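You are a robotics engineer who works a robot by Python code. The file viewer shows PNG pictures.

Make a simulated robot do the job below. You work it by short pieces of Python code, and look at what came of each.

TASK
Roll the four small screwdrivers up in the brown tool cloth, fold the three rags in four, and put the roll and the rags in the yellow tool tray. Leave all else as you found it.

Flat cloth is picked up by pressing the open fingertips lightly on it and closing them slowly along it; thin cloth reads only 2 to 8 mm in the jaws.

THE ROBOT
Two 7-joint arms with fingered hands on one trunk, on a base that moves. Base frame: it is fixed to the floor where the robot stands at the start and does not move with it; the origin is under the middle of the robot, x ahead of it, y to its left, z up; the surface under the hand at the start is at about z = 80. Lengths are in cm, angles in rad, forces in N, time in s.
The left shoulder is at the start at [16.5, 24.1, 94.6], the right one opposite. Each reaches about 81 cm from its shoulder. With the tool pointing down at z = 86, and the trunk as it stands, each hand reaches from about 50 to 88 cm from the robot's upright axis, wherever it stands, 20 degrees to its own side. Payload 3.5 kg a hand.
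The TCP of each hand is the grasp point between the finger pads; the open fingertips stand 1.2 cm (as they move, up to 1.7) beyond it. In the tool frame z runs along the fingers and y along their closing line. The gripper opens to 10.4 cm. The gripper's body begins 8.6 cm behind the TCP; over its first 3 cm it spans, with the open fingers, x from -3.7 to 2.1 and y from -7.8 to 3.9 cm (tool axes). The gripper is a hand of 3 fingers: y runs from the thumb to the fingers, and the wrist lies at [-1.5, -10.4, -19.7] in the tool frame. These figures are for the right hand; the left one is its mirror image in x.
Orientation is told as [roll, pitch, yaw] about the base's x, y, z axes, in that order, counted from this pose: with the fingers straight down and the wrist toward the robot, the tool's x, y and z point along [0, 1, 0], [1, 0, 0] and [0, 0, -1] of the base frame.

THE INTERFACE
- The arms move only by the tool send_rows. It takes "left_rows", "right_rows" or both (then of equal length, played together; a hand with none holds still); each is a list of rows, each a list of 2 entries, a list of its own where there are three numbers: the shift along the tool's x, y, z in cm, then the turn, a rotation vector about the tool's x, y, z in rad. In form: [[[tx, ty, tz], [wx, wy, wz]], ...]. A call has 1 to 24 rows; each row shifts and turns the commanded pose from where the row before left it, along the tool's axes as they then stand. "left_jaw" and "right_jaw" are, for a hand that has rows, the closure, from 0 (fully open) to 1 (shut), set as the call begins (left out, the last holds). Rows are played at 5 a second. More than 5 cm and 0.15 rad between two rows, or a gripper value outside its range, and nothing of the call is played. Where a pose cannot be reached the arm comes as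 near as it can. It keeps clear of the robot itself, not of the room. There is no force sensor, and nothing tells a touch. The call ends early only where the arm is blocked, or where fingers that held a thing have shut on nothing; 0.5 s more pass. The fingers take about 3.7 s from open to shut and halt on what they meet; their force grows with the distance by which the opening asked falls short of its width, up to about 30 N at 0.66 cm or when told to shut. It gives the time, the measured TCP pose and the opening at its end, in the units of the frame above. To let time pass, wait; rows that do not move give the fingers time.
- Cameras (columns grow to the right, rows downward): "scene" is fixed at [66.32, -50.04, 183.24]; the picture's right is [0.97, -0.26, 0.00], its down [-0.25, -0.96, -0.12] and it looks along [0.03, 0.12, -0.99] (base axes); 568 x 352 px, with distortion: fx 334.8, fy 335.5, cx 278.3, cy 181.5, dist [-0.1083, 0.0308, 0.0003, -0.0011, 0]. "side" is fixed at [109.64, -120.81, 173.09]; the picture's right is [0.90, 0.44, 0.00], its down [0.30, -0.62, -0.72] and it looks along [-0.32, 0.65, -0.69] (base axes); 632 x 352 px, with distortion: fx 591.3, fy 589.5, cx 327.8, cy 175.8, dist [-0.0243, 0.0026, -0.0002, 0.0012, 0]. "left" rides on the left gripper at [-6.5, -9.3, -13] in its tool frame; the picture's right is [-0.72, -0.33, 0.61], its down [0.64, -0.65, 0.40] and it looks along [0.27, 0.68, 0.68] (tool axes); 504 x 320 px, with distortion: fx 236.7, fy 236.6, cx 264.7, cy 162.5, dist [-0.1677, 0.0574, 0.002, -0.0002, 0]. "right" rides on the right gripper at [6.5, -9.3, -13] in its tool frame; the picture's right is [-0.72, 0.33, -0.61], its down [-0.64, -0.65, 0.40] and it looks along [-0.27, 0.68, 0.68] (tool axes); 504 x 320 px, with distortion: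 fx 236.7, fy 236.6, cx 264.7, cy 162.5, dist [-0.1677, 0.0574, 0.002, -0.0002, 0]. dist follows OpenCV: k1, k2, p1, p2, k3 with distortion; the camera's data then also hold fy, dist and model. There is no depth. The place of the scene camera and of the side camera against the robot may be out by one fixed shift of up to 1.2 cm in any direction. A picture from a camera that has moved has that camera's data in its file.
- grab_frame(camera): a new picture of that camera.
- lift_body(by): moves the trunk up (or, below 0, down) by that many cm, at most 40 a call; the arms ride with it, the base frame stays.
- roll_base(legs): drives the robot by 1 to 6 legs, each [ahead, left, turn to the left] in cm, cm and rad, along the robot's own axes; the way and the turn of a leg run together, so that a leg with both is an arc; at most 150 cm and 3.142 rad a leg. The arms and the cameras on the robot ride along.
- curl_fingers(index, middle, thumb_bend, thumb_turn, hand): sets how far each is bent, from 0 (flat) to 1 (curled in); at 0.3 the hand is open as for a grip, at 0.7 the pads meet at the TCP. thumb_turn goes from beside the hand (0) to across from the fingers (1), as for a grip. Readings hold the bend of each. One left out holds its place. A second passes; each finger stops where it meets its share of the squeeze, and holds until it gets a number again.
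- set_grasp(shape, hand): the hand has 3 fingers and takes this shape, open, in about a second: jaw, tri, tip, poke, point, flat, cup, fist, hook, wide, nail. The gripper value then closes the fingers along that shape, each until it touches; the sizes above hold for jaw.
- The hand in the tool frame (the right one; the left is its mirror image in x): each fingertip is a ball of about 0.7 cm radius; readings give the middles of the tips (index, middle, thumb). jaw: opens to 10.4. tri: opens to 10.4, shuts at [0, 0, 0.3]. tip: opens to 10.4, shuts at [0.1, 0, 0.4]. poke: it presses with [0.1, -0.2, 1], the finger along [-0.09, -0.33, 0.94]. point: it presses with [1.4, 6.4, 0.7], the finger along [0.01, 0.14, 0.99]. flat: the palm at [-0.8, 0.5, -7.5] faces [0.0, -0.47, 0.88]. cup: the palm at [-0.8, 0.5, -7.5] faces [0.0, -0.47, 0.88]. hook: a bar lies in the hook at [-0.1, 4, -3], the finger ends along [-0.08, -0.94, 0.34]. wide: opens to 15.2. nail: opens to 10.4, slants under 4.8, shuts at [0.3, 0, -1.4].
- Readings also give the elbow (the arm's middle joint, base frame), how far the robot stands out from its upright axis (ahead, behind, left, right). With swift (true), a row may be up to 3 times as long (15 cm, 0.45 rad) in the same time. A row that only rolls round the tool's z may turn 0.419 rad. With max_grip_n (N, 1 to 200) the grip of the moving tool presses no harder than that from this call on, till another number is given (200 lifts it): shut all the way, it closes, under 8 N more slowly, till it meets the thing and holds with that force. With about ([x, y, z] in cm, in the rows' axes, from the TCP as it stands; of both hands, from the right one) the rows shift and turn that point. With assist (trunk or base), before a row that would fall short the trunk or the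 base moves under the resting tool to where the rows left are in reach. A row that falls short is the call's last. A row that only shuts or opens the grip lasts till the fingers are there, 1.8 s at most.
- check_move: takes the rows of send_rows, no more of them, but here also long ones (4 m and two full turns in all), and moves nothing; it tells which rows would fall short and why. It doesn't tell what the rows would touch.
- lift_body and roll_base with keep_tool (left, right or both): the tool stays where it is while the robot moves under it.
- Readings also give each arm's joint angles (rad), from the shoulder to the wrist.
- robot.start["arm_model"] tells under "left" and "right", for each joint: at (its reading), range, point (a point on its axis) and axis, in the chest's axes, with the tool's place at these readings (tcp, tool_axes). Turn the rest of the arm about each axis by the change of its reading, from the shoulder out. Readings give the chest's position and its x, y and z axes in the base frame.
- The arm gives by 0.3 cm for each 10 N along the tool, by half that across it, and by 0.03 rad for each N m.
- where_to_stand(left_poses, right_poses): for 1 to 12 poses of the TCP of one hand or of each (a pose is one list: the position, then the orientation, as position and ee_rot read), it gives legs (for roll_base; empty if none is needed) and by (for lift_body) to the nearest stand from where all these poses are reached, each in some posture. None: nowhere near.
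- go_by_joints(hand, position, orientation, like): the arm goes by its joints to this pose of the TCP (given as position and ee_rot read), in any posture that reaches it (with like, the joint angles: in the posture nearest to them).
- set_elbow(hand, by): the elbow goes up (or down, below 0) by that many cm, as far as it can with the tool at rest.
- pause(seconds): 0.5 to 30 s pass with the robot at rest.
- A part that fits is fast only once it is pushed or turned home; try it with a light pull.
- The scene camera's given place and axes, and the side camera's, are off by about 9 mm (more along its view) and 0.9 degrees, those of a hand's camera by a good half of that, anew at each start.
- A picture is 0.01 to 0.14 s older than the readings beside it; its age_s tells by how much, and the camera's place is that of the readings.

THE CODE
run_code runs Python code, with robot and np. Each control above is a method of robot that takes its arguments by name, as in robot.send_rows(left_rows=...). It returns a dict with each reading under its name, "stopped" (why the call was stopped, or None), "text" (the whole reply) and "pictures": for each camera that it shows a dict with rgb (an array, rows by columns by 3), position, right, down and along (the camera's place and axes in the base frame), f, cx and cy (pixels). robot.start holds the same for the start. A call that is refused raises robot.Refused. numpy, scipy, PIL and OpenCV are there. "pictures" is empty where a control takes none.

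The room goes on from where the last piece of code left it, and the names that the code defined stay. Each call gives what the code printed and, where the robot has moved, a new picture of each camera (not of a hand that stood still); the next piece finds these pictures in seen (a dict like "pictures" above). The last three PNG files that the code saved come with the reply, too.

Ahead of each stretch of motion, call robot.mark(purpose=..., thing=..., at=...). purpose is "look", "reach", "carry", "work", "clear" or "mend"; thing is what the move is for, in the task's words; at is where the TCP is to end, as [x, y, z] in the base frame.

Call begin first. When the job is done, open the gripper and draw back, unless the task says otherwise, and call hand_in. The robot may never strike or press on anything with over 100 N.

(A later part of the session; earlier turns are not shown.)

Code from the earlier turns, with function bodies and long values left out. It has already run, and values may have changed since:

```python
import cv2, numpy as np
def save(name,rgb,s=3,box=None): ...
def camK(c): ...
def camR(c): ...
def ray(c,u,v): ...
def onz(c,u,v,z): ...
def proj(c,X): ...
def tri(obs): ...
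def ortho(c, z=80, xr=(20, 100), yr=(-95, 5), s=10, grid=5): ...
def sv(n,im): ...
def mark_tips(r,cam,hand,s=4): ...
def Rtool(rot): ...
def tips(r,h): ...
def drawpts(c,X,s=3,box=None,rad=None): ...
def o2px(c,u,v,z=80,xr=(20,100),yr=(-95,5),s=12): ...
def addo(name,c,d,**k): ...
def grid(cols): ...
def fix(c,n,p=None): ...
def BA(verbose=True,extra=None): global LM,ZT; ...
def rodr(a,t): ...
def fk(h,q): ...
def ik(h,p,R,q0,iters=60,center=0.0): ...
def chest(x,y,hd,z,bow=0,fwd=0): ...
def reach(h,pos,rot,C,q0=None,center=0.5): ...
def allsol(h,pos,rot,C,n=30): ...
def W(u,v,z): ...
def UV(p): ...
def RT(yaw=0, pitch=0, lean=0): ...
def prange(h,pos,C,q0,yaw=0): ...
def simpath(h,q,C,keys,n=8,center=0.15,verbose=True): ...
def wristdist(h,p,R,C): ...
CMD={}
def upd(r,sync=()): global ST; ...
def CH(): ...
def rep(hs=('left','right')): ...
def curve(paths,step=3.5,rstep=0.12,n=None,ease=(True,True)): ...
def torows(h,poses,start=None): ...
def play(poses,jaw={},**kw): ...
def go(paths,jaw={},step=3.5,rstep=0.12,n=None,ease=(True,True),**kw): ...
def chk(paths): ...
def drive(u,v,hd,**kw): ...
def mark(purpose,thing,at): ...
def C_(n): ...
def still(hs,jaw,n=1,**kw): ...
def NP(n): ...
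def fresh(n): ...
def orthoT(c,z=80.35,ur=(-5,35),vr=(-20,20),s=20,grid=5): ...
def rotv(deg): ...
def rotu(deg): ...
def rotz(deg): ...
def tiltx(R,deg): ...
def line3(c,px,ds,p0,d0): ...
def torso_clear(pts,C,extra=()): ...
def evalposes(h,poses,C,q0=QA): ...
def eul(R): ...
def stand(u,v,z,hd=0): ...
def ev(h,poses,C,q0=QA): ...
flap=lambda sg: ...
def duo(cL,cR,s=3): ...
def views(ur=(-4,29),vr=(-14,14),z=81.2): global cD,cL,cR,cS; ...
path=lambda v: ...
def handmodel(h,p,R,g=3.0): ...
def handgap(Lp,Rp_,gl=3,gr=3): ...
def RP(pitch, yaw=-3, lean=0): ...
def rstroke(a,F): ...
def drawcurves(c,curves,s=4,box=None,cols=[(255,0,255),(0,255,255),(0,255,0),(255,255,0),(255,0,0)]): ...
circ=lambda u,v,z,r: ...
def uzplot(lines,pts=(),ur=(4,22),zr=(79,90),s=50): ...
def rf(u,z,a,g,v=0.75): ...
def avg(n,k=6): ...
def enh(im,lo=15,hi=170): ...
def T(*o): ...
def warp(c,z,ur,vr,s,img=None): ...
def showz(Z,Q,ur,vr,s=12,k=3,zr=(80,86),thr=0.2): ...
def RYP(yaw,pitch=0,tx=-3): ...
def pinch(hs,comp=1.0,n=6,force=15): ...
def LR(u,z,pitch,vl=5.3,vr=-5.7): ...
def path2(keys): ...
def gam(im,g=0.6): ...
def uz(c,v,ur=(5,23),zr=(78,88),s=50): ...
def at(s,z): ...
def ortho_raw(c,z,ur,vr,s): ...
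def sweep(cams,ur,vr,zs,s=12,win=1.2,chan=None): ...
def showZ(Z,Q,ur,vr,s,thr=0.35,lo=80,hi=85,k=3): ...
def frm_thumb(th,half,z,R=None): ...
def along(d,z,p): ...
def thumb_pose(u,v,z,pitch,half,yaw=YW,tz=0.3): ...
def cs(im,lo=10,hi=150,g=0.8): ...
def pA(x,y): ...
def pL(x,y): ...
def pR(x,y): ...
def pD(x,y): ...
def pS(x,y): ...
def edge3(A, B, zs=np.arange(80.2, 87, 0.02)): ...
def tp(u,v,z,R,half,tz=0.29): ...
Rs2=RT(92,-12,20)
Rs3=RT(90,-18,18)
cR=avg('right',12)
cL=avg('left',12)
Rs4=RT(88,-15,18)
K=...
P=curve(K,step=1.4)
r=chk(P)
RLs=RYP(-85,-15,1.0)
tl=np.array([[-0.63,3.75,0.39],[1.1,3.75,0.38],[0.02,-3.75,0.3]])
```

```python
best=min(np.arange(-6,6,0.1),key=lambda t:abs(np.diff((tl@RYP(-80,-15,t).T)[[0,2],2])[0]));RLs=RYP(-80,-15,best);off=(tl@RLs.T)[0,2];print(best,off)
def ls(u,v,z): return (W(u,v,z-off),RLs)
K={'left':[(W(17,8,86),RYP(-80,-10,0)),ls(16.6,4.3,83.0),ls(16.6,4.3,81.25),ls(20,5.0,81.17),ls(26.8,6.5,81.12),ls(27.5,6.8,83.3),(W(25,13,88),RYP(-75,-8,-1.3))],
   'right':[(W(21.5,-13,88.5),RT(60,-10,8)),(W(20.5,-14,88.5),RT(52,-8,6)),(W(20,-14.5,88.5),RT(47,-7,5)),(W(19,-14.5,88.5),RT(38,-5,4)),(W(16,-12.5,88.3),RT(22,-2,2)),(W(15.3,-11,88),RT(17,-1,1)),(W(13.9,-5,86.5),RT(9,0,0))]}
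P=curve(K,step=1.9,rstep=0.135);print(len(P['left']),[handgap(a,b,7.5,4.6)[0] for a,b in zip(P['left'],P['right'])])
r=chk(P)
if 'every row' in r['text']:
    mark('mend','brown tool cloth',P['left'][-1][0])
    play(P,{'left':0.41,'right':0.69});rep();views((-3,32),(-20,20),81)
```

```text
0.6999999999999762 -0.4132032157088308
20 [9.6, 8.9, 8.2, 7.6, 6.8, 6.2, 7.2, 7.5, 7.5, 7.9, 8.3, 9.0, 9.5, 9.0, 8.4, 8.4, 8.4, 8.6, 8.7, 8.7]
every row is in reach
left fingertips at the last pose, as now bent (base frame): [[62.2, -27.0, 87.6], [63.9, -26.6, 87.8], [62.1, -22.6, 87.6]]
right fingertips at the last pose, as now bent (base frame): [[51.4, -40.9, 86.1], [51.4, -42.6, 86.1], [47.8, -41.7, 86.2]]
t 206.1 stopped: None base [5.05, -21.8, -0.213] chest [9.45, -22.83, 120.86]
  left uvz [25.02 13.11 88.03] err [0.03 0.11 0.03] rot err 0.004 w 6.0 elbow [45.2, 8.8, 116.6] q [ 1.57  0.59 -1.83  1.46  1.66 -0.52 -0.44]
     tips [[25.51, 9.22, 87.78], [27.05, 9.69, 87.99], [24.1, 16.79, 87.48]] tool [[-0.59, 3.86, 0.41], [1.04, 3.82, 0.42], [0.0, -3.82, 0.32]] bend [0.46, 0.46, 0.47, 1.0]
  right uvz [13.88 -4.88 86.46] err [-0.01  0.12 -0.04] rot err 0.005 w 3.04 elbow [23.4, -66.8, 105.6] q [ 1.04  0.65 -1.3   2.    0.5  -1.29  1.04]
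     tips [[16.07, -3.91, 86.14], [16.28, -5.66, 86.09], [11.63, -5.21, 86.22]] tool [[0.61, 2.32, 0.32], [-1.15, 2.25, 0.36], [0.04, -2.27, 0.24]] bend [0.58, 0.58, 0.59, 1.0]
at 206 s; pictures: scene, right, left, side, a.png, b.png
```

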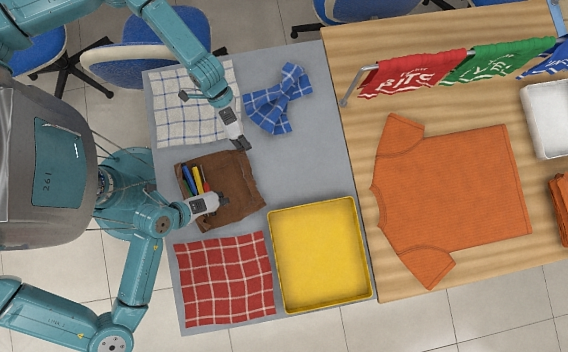

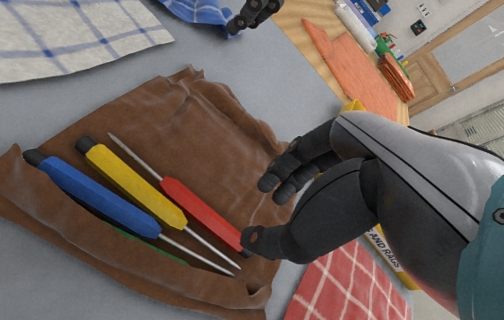

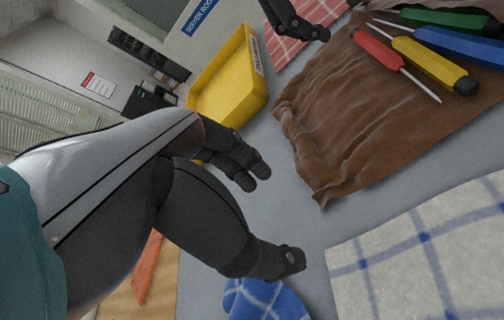

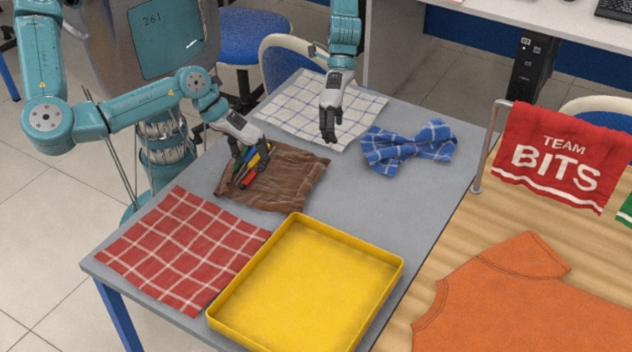

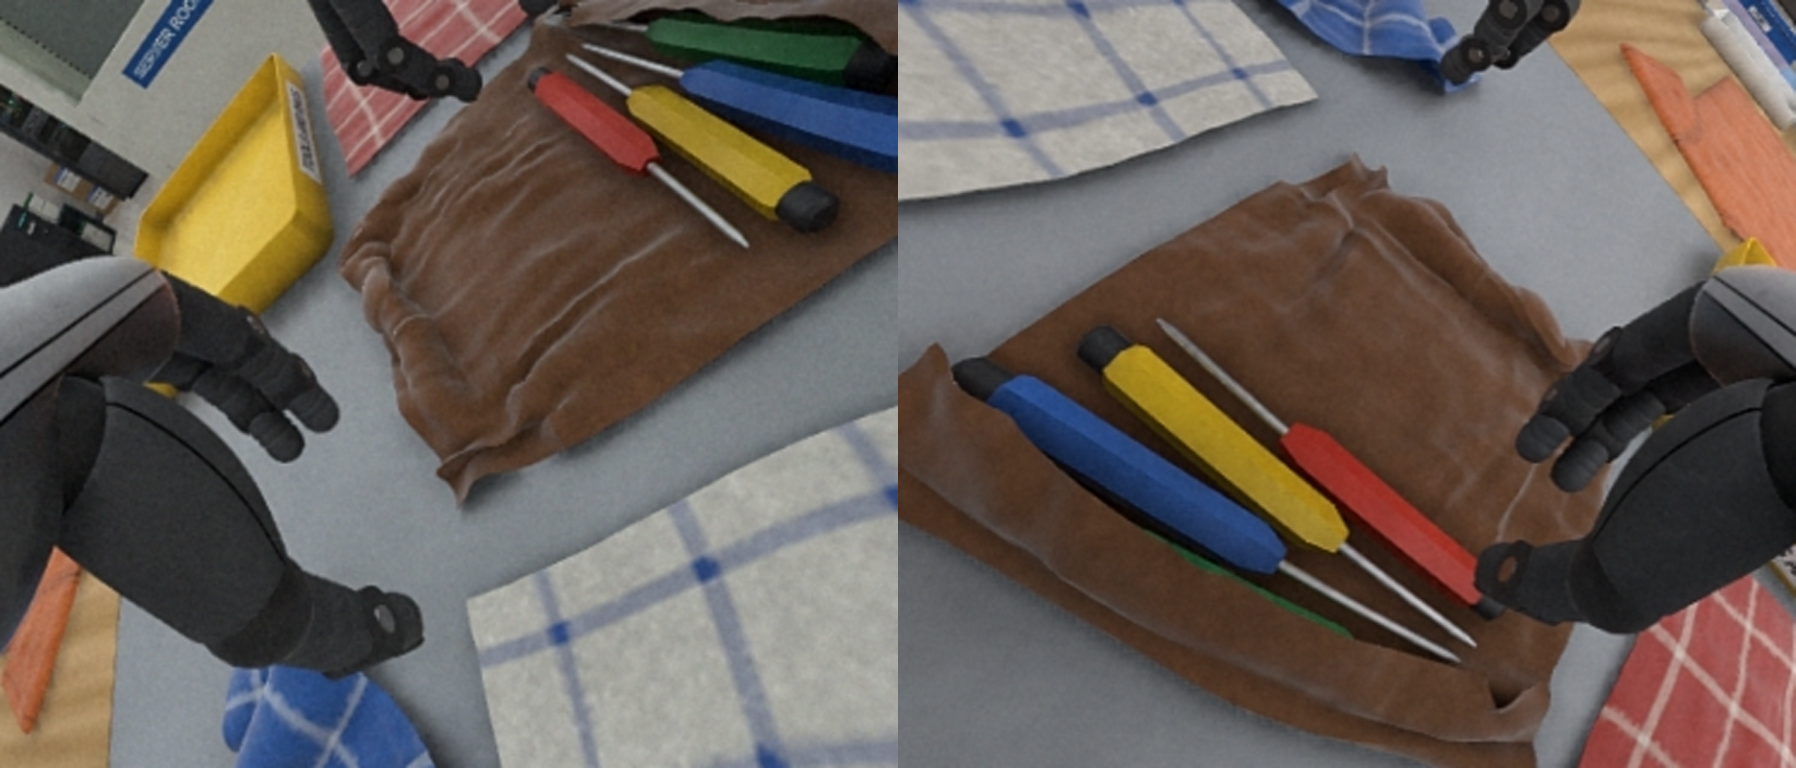

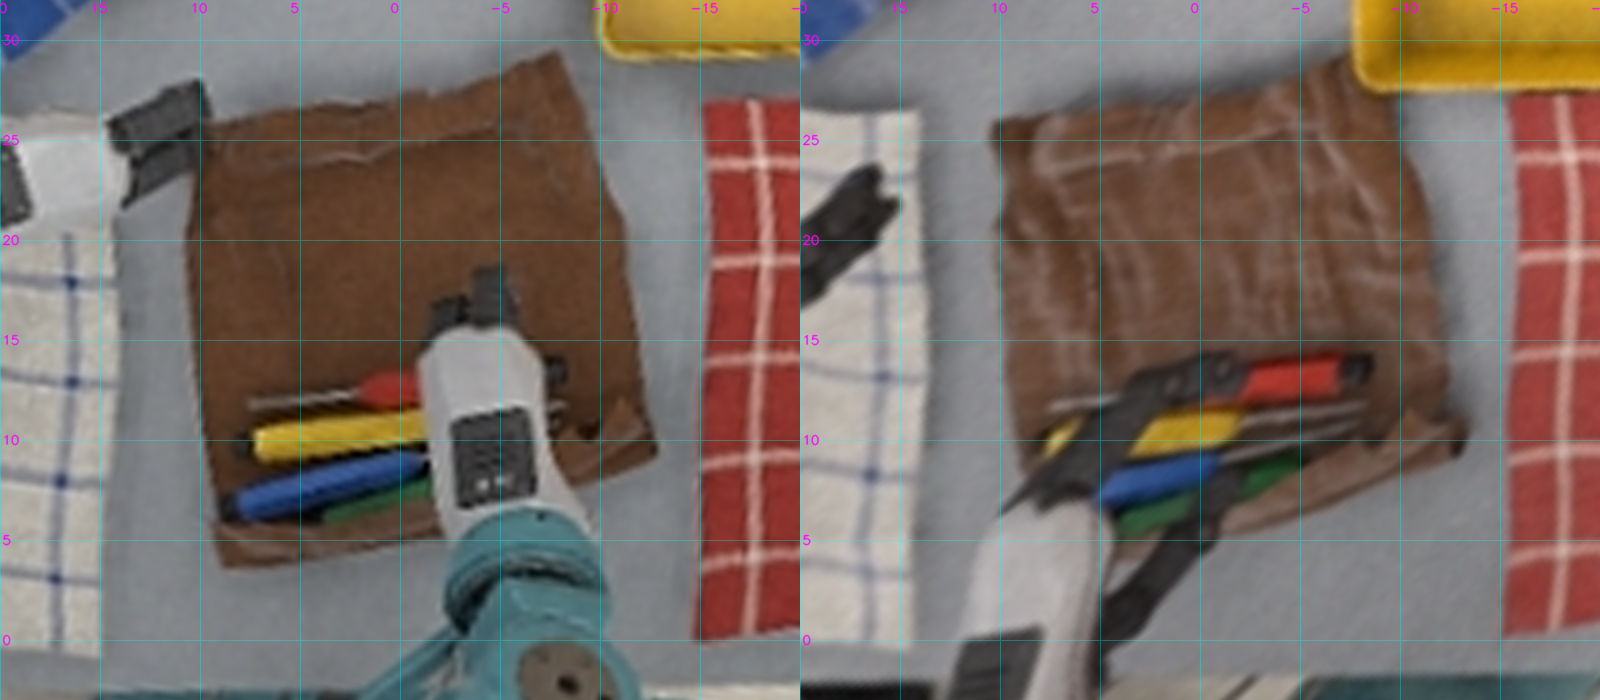

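```python
import inspect
views((-3,35),(-20,20),81)
rep(('left','right'))
```

```text
t 206.1 stopped: None base [5.05, -21.8, -0.213] chest [9.45, -22.83, 120.86]
  left uvz [25.02 13.11 88.03] err [0.03 0.11 0.03] rot err 0.004 w 6.0 elbow [45.2, 8.8, 116.6] q [ 1.57  0.59 -1.83  1.46  1.66 -0.52 -0.44]
     tips [[25.51, 9.22, 87.78], [27.05, 9.69, 87.99], [24.1, 16.79, 87.48]] tool [[-0.59, 3.86, 0.41], [1.04, 3.82, 0.42], [0.0, -3.82, 0.32]] bend [0.46, 0.46, 0.47, 1.0]
  right uvz [13.88 -4.88 86.46] err [-0.01  0.12 -0.04] rot err 0.005 w 3.04 elbow [23.4, -66.8, 105.6] q [ 1.04  0.65 -1.3   2.    0.5  -1.29  1.04]
     tips [[16.07, -3.91, 86.14], [16.28, -5.66, 86.09], [11.63, -5.21, 86.22]] tool [[0.61, 2.32, 0.32], [-1.15, 2.25, 0.36], [0.04, -2.27, 0.24]] bend [0.58, 0.58, 0.59, 1.0]
at 206 s; pictures: a.png, b.png
```

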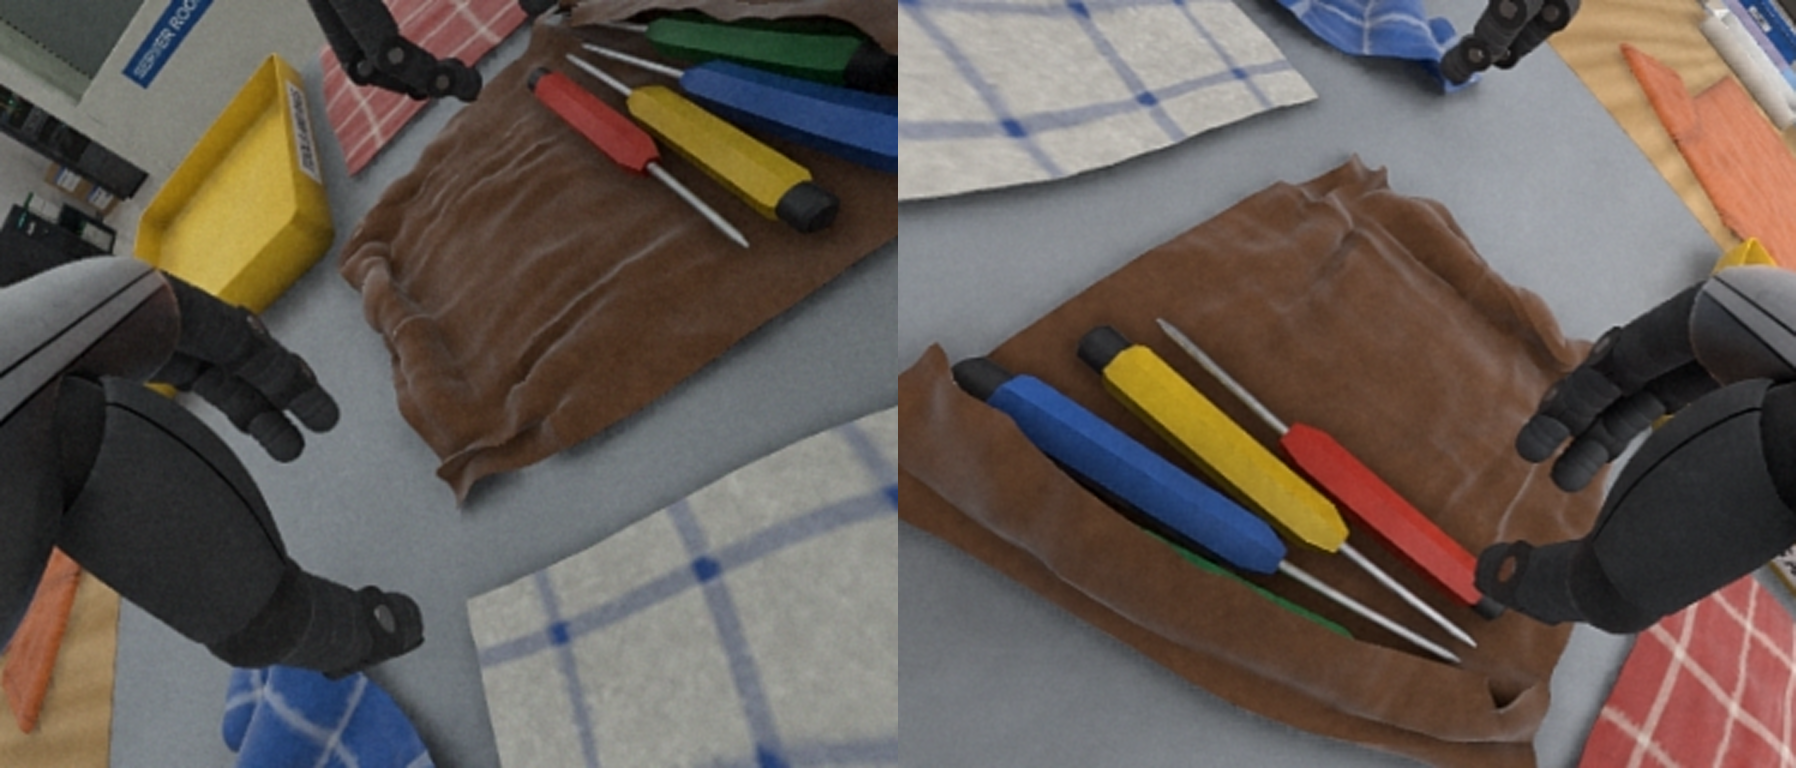

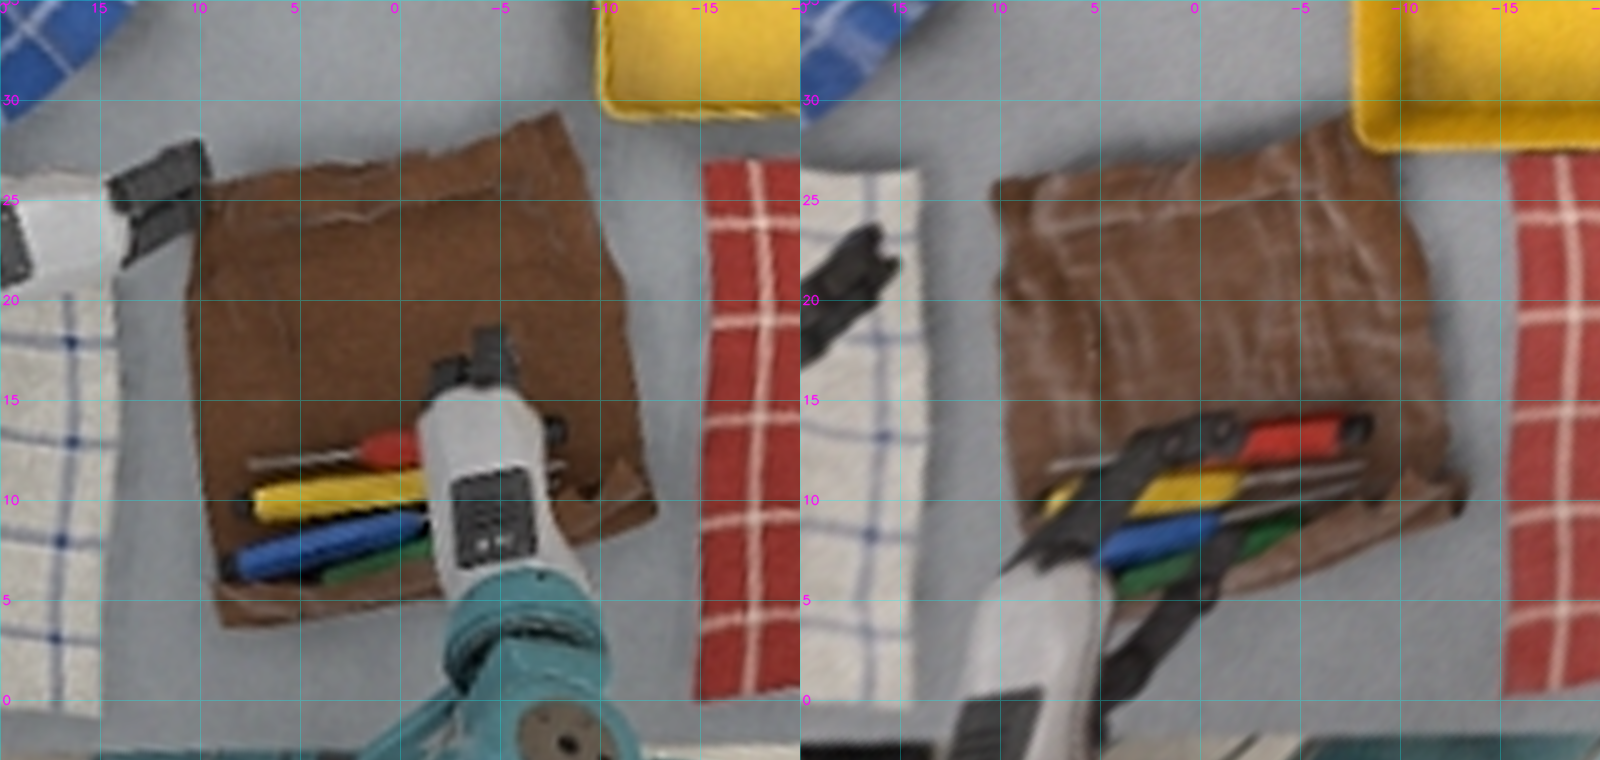

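```python
R=RT(7,0,0);half=2.27
keys=[tp(11.3,-3.95,84,R,half),tp(11.4,-3.95,82.2,R,half),tp(12.15,-3.85,81.25,R,half)]
P=curve({'right':keys},step=1.2,rstep=0.1)
r=chk(P)
print(len(P['right']),[UV(k[0]) for k in keys])
if 'every row' in r['text']:
    mark('reach','red screwdriver',keys[-1][0])
    play(P)
    rep(('right',))
    views((-3,35),(-20,20),81)
```

```text
every row is in reach
right fingertips at the last pose, as now bent (base frame): [[52.6, -39.6, 81.1], [52.6, -41.3, 81.1], [48.0, -40.3, 81.2]]
7 [array([13.55, -3.67, 84.29]), array([13.65, -3.67, 82.49]), array([14.4 , -3.57, 81.54])]
t 208.0 stopped: None base [5.05, -21.8, -0.213] chest [9.4, -22.82, 120.87]
  right uvz [14.31 -3.39 81.82] err [-0.08  0.19  0.28] rot err 0.008 w 3.22 elbow [23.5, -64.7, 103.2] q [ 0.97  0.57 -1.33  1.88  0.39 -1.23  1.08]
     tips [[16.53, -2.49, 81.49], [16.68, -4.24, 81.44], [11.72, -3.79, 81.53]] tool [[0.61, 2.32, 0.32], [-1.15, 2.25, 0.36], [-0.08, -2.61, 0.3]] bend [0.58, 0.58, 0.57, 1.0]
at 208 s; pictures: scene, right, side, a.png, b.png
```

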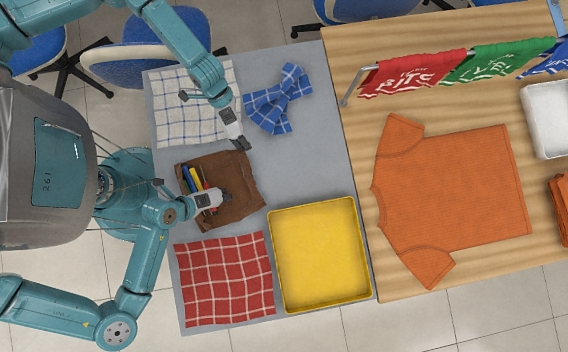

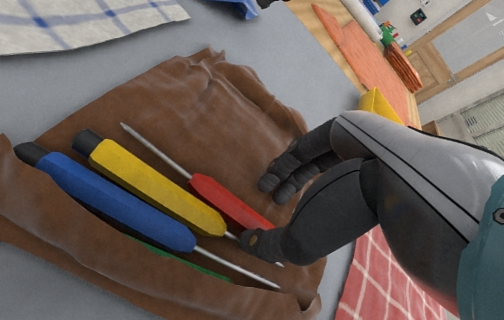

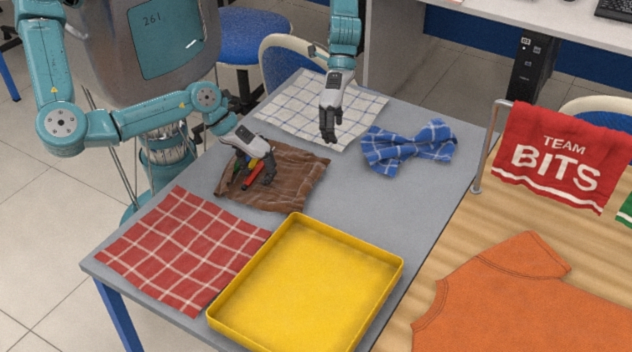

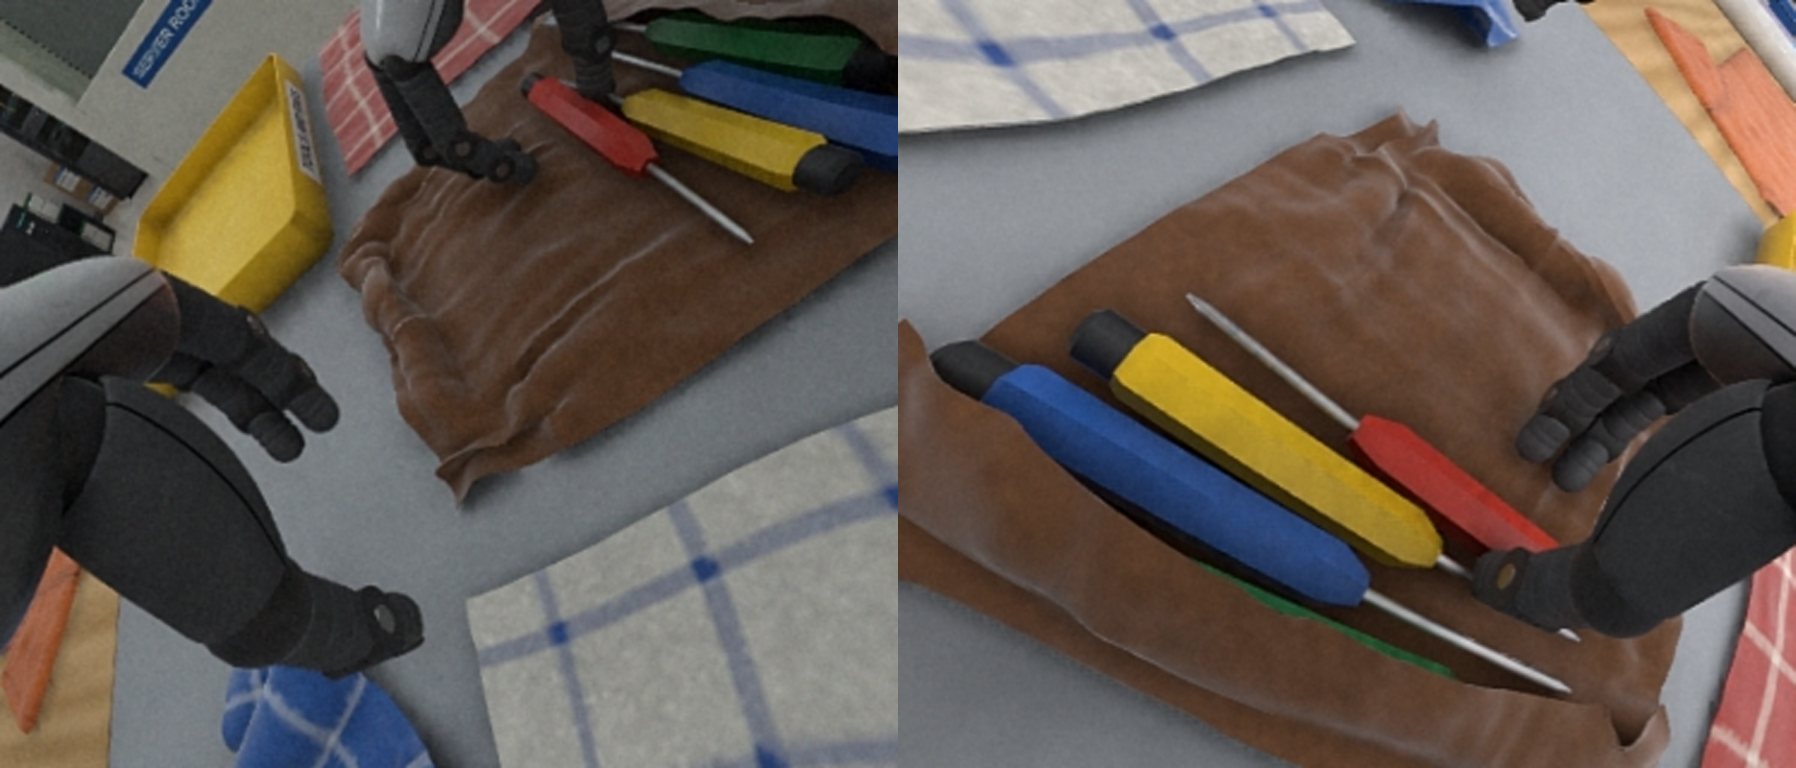

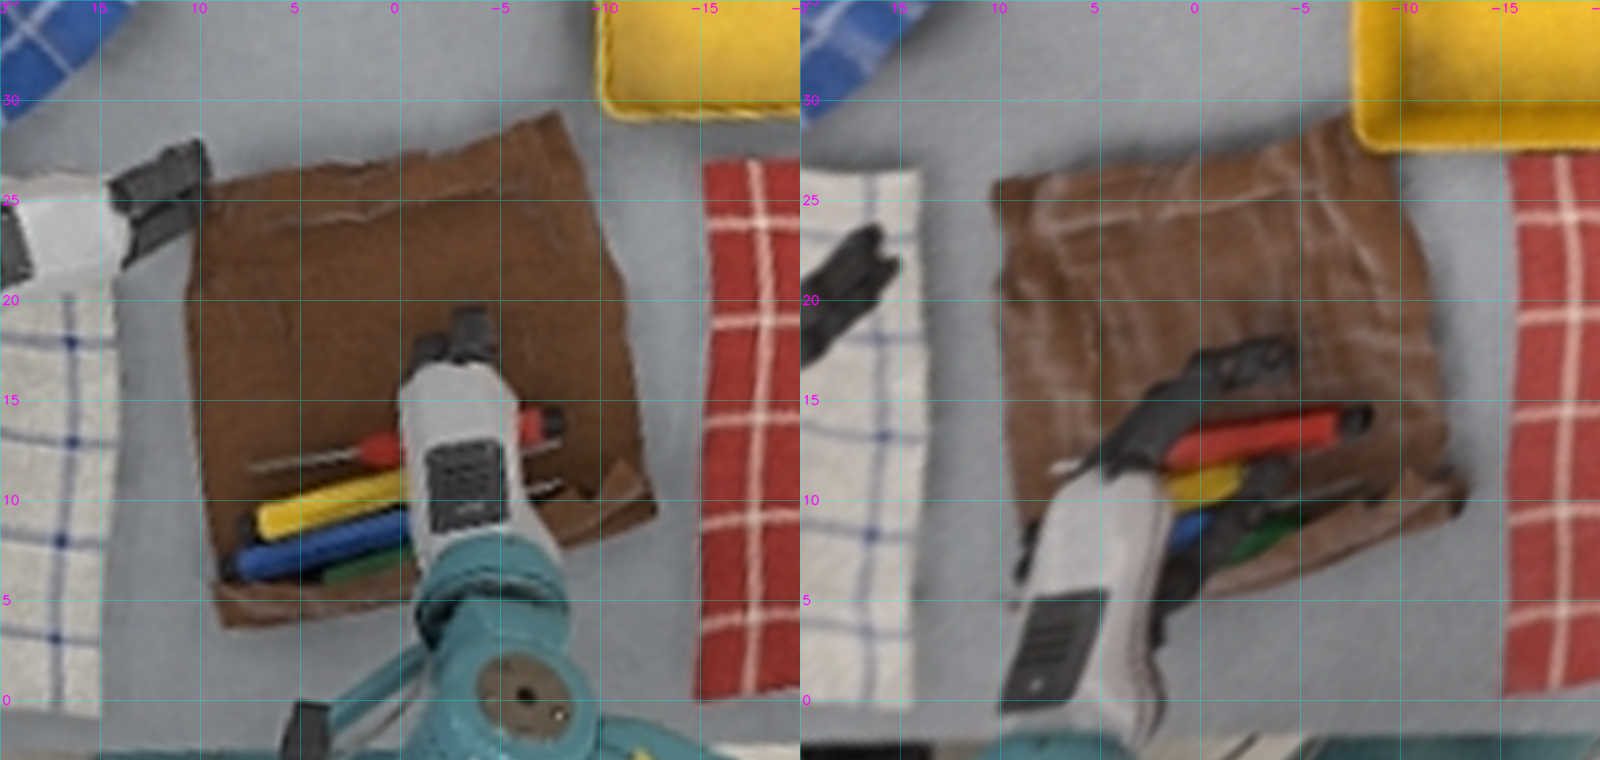

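```python
keys=[tp(12.3,-3.85,81.55,R,half),tp(12.9,-3.8,81.4,R,half),tp(13.4,-3.75,81.05,R,half)]
P=curve({'right':keys},step=0.7,rstep=0.1)
r=chk(P)
if 'every row' in r['text']:
    mark('reach','red screwdriver',keys[-1][0])
    play(P)
    rep(('right',))
    views((-3,35),(-20,20),81)
```

```text
every row is in reach
right fingertips at the last pose, as now bent (base frame): [[53.8, -39.6, 80.9], [53.9, -41.3, 80.9], [49.0, -40.4, 81.0]]
t 209.5 stopped: None base [5.05, -21.8, -0.213] chest [9.38, -22.81, 120.87]
  right uvz [15.59 -3.25 81.84] err [-0.04  0.23  0.5 ] rot err 0.008 w 3.16 elbow [24.1, -64.2, 103.3] q [ 0.98  0.55 -1.32  1.83  0.41 -1.21  1.06]
     tips [[17.81, -2.35, 81.52], [17.97, -4.1, 81.47], [13.12, -3.59, 81.48]] tool [[0.61, 2.32, 0.32], [-1.15, 2.25, 0.36], [-0.02, -2.49, 0.37]] bend [0.58, 0.58, 0.58, 1.0]
at 209 s; pictures: scene, right, side, a.png, b.png
```

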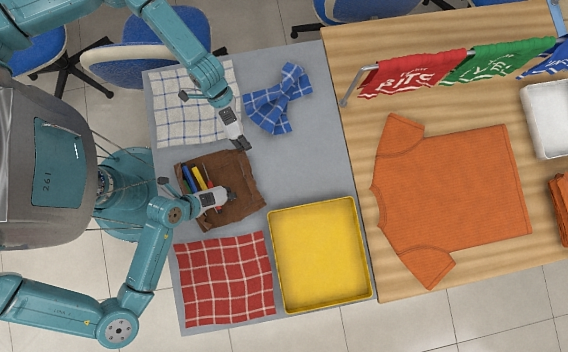

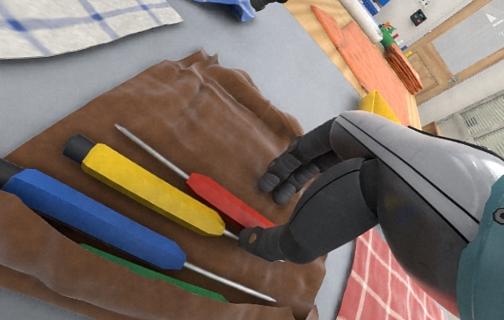

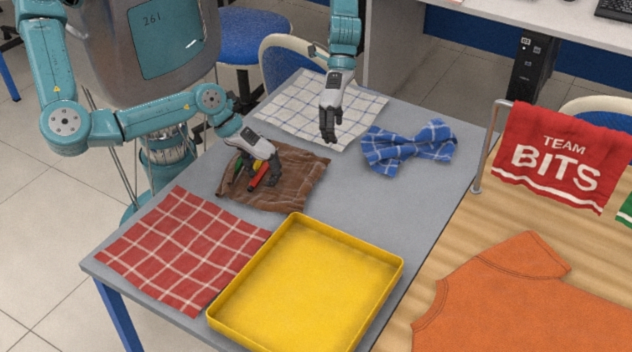

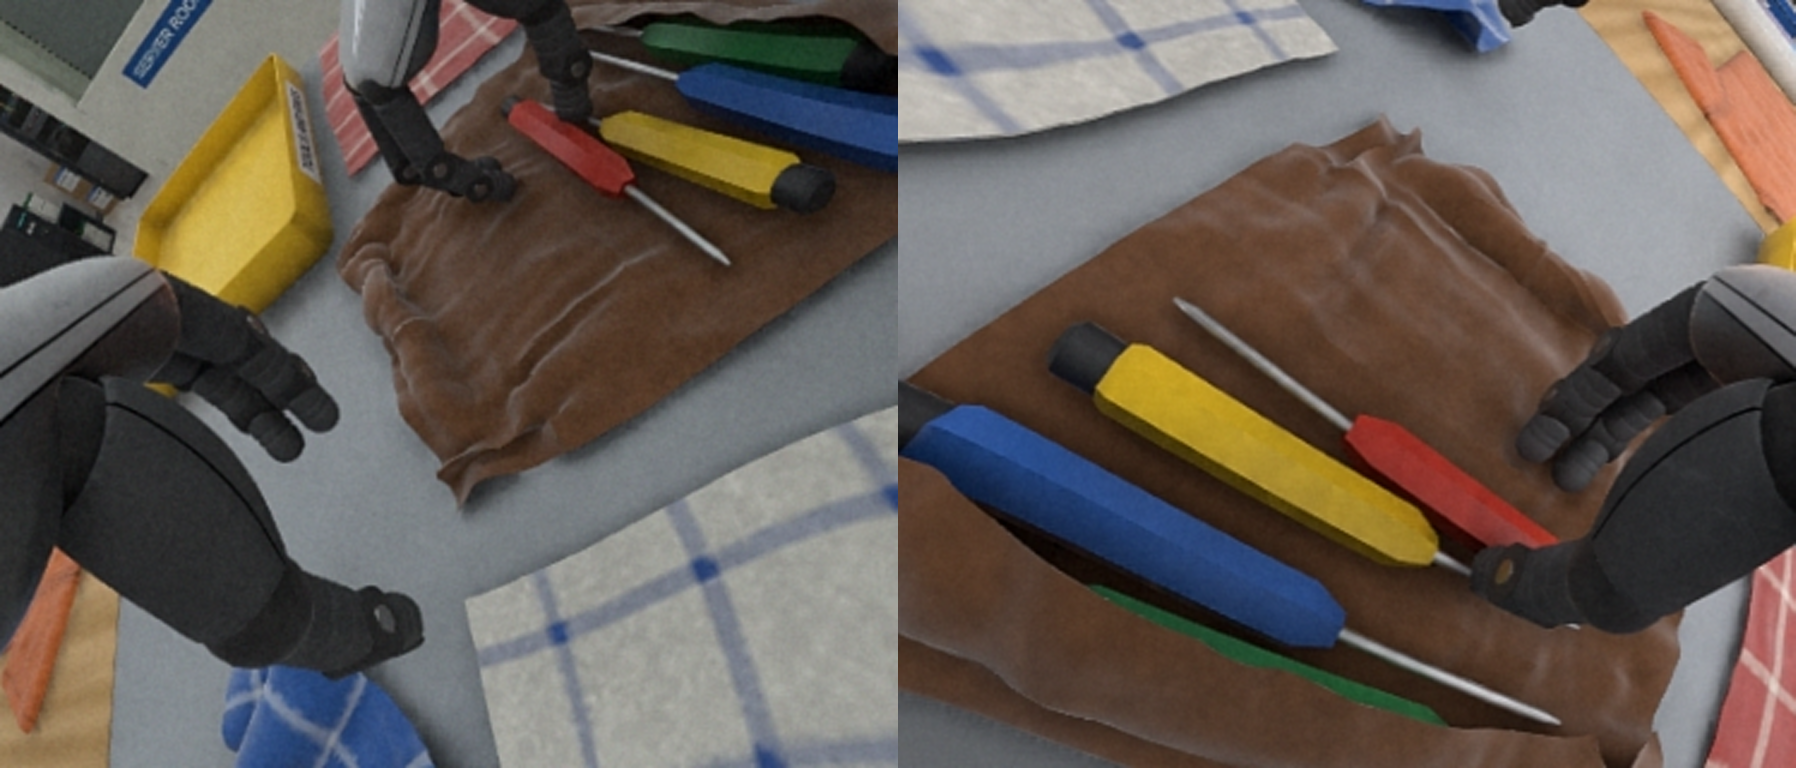

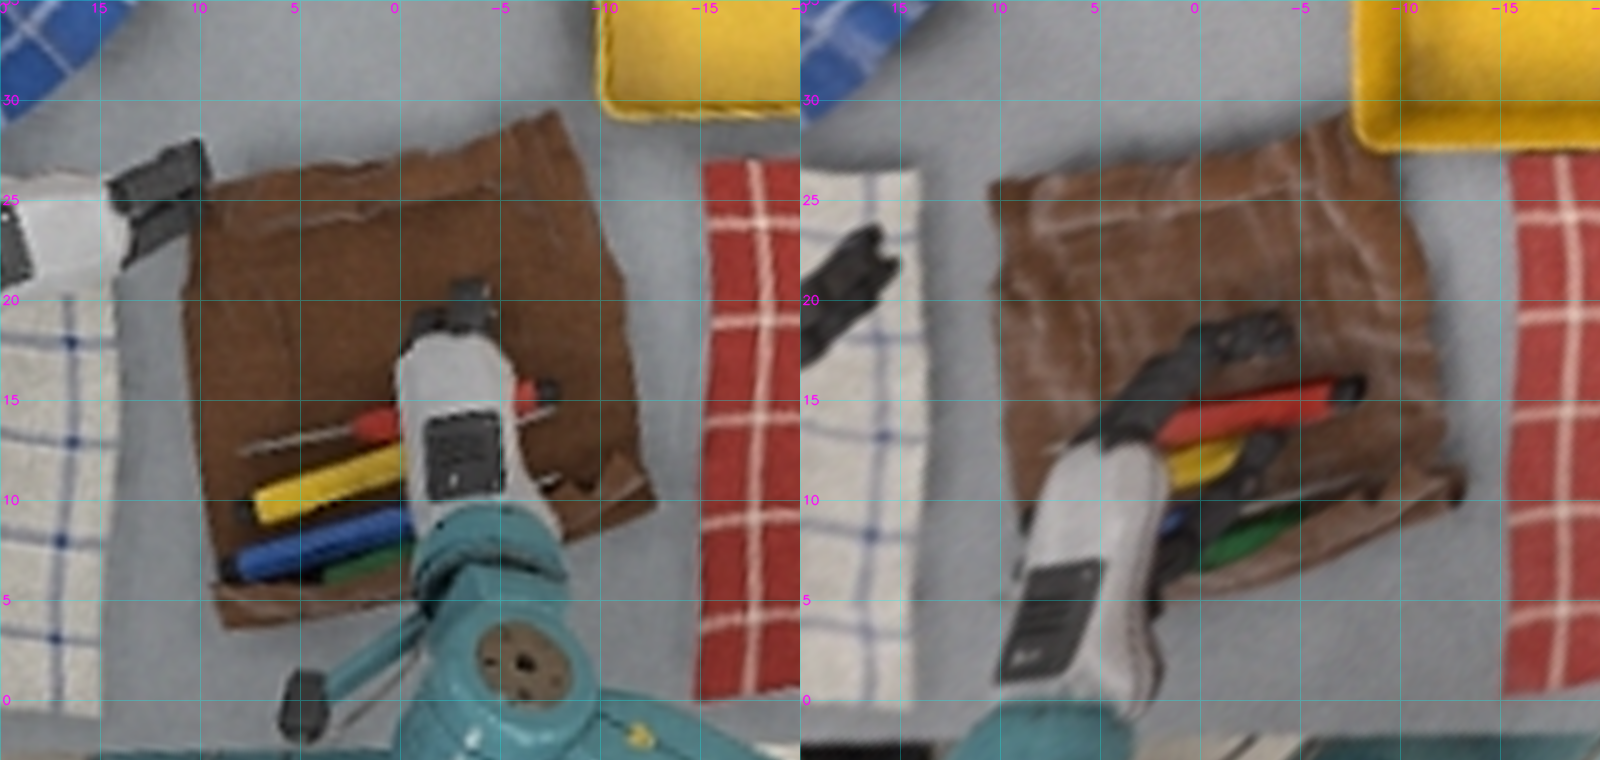

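```python
R2=RT(9,7,0)
keys=[tp(13.35,-3.75,81.2,RT(8,4,0),1.95),tp(13.3,-3.75,81.2,R2,1.62)]
P=curve({'right':keys},n=4)
r=chk(P)
if 'every row' in r['text']:
    mark('reach','red screwdriver',keys[-1][0])
    play(P,{'right':1},max_grip_n=8)
    still(['right'],None,2)
    rep(('right',))
    views((-3,35),(-20,20),81)
```

```text
every row is in reach
right fingertips at the last pose, as now bent (base frame): [[53.0, -39.5, 80.6], [53.1, -41.1, 80.6], [48.3, -40.4, 81.3]]
t 211.6 stopped: None base [5.05, -21.8, -0.213] chest [9.43, -22.82, 120.86]
  right uvz [14.96 -3.29 81.53] err [0.05 0.2  0.24] rot err 0.002 w 0.93 elbow [25.0, -63.9, 103.9] q [ 1.02  0.53 -1.31  1.77  0.57 -1.23  0.96]
     tips [[15.34, -2.51, 81.07], [15.68, -4.2, 81.17], [12.74, -3.67, 81.52]] tool [[0.7, 0.55, 0.41], [-1.02, 0.61, 0.27], [-0.03, -2.23, 0.28]] bend [0.7, 0.7, 0.59, 1.0]
at 212 s; pictures: scene, right, side, a.png, b.png
```

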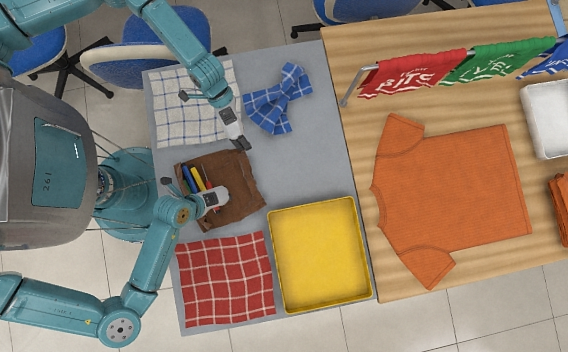

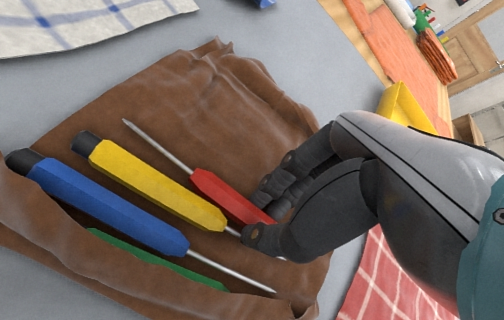

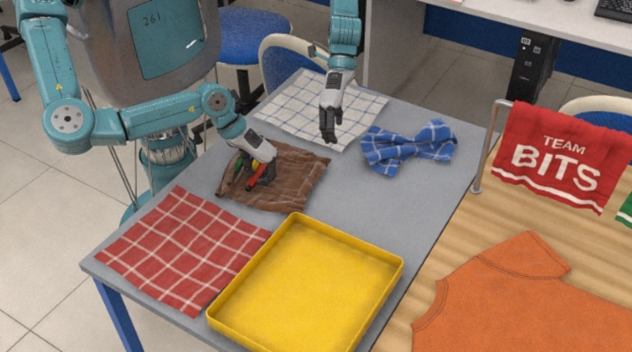

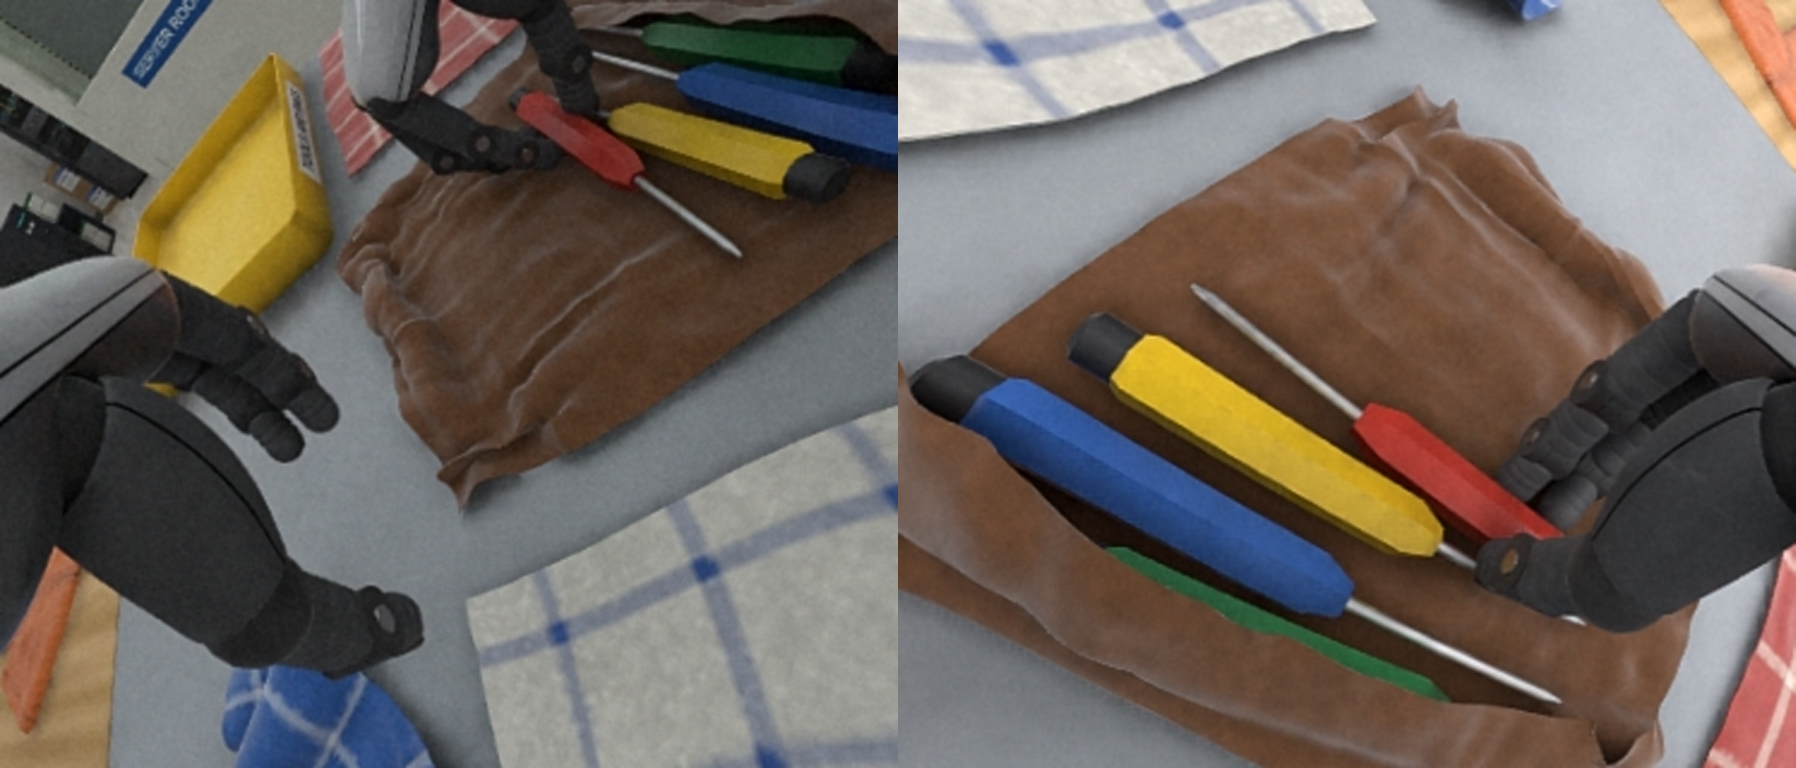

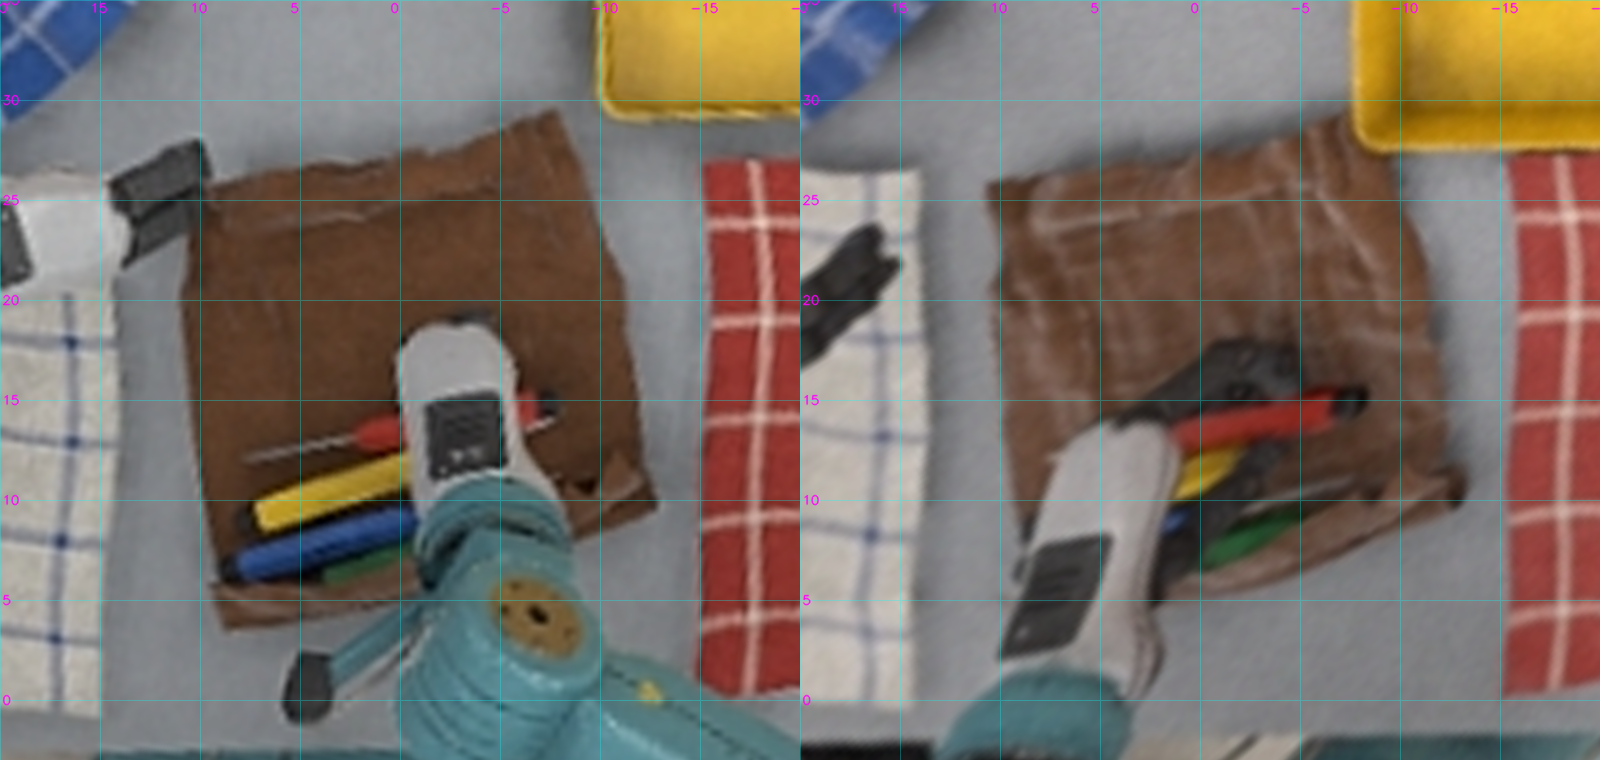

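```python
p0,R0=CMD['right'];a=UV(p0);print(a)
R3=rotz(3)@R0
keys=[(W(a[0]+0.2,a[1],a[2]+1.2),R0),(W(a[0]+2.6,a[1]-2.0,a[2]+1.3),R3),(W(a[0]+3.1,a[1]-2.4,a[2]+0.25),R3)]
P=curve({'right':keys},step=1.0,rstep=0.1)
r=chk(P)
if 'every row' in r['text']:
    mark('carry','red screwdriver',keys[-1][0])
    play(P)
    rep(('right',))
    views((-3,35),(-20,20),81)
```

```text
[14.92 -3.5  81.29]
every row is in reach
right fingertips at the last pose, as now bent (base frame): [[54.1, -42.1, 81.1], [54.4, -43.9, 81.1], [51.5, -43.1, 81.5]]
STOPPED stopped in row 8 (right hand): the held thing left the tool; the commanded pose is now the measured one
t 214.0 stopped: stopped in row 8 (right hand): the held thing left the tool; the commanded pose is now the measured one base [5.06, -21.8, -0.213] chest [9.44, -22.82, 120.94]
  right uvz [18.31 -5.6  82.78] err [0. 0. 0.] rot err 0.000 w 0.0 elbow [25.8, -64.6, 105.7] q [ 1.08  0.55 -1.29  1.66  0.71 -1.14  0.8 ]
     tips [[18.41, -5.1, 82.53], [18.61, -6.71, 82.42], [17.72, -5.79, 82.66]] tool [[0.46, 0.23, 0.24], [-1.15, 0.1, 0.32], [-0.06, -0.6, 0.19]] bend [0.71, 0.72, 0.7, 1.0]
at 214 s; pictures: scene, right, side, a.png, b.png
```

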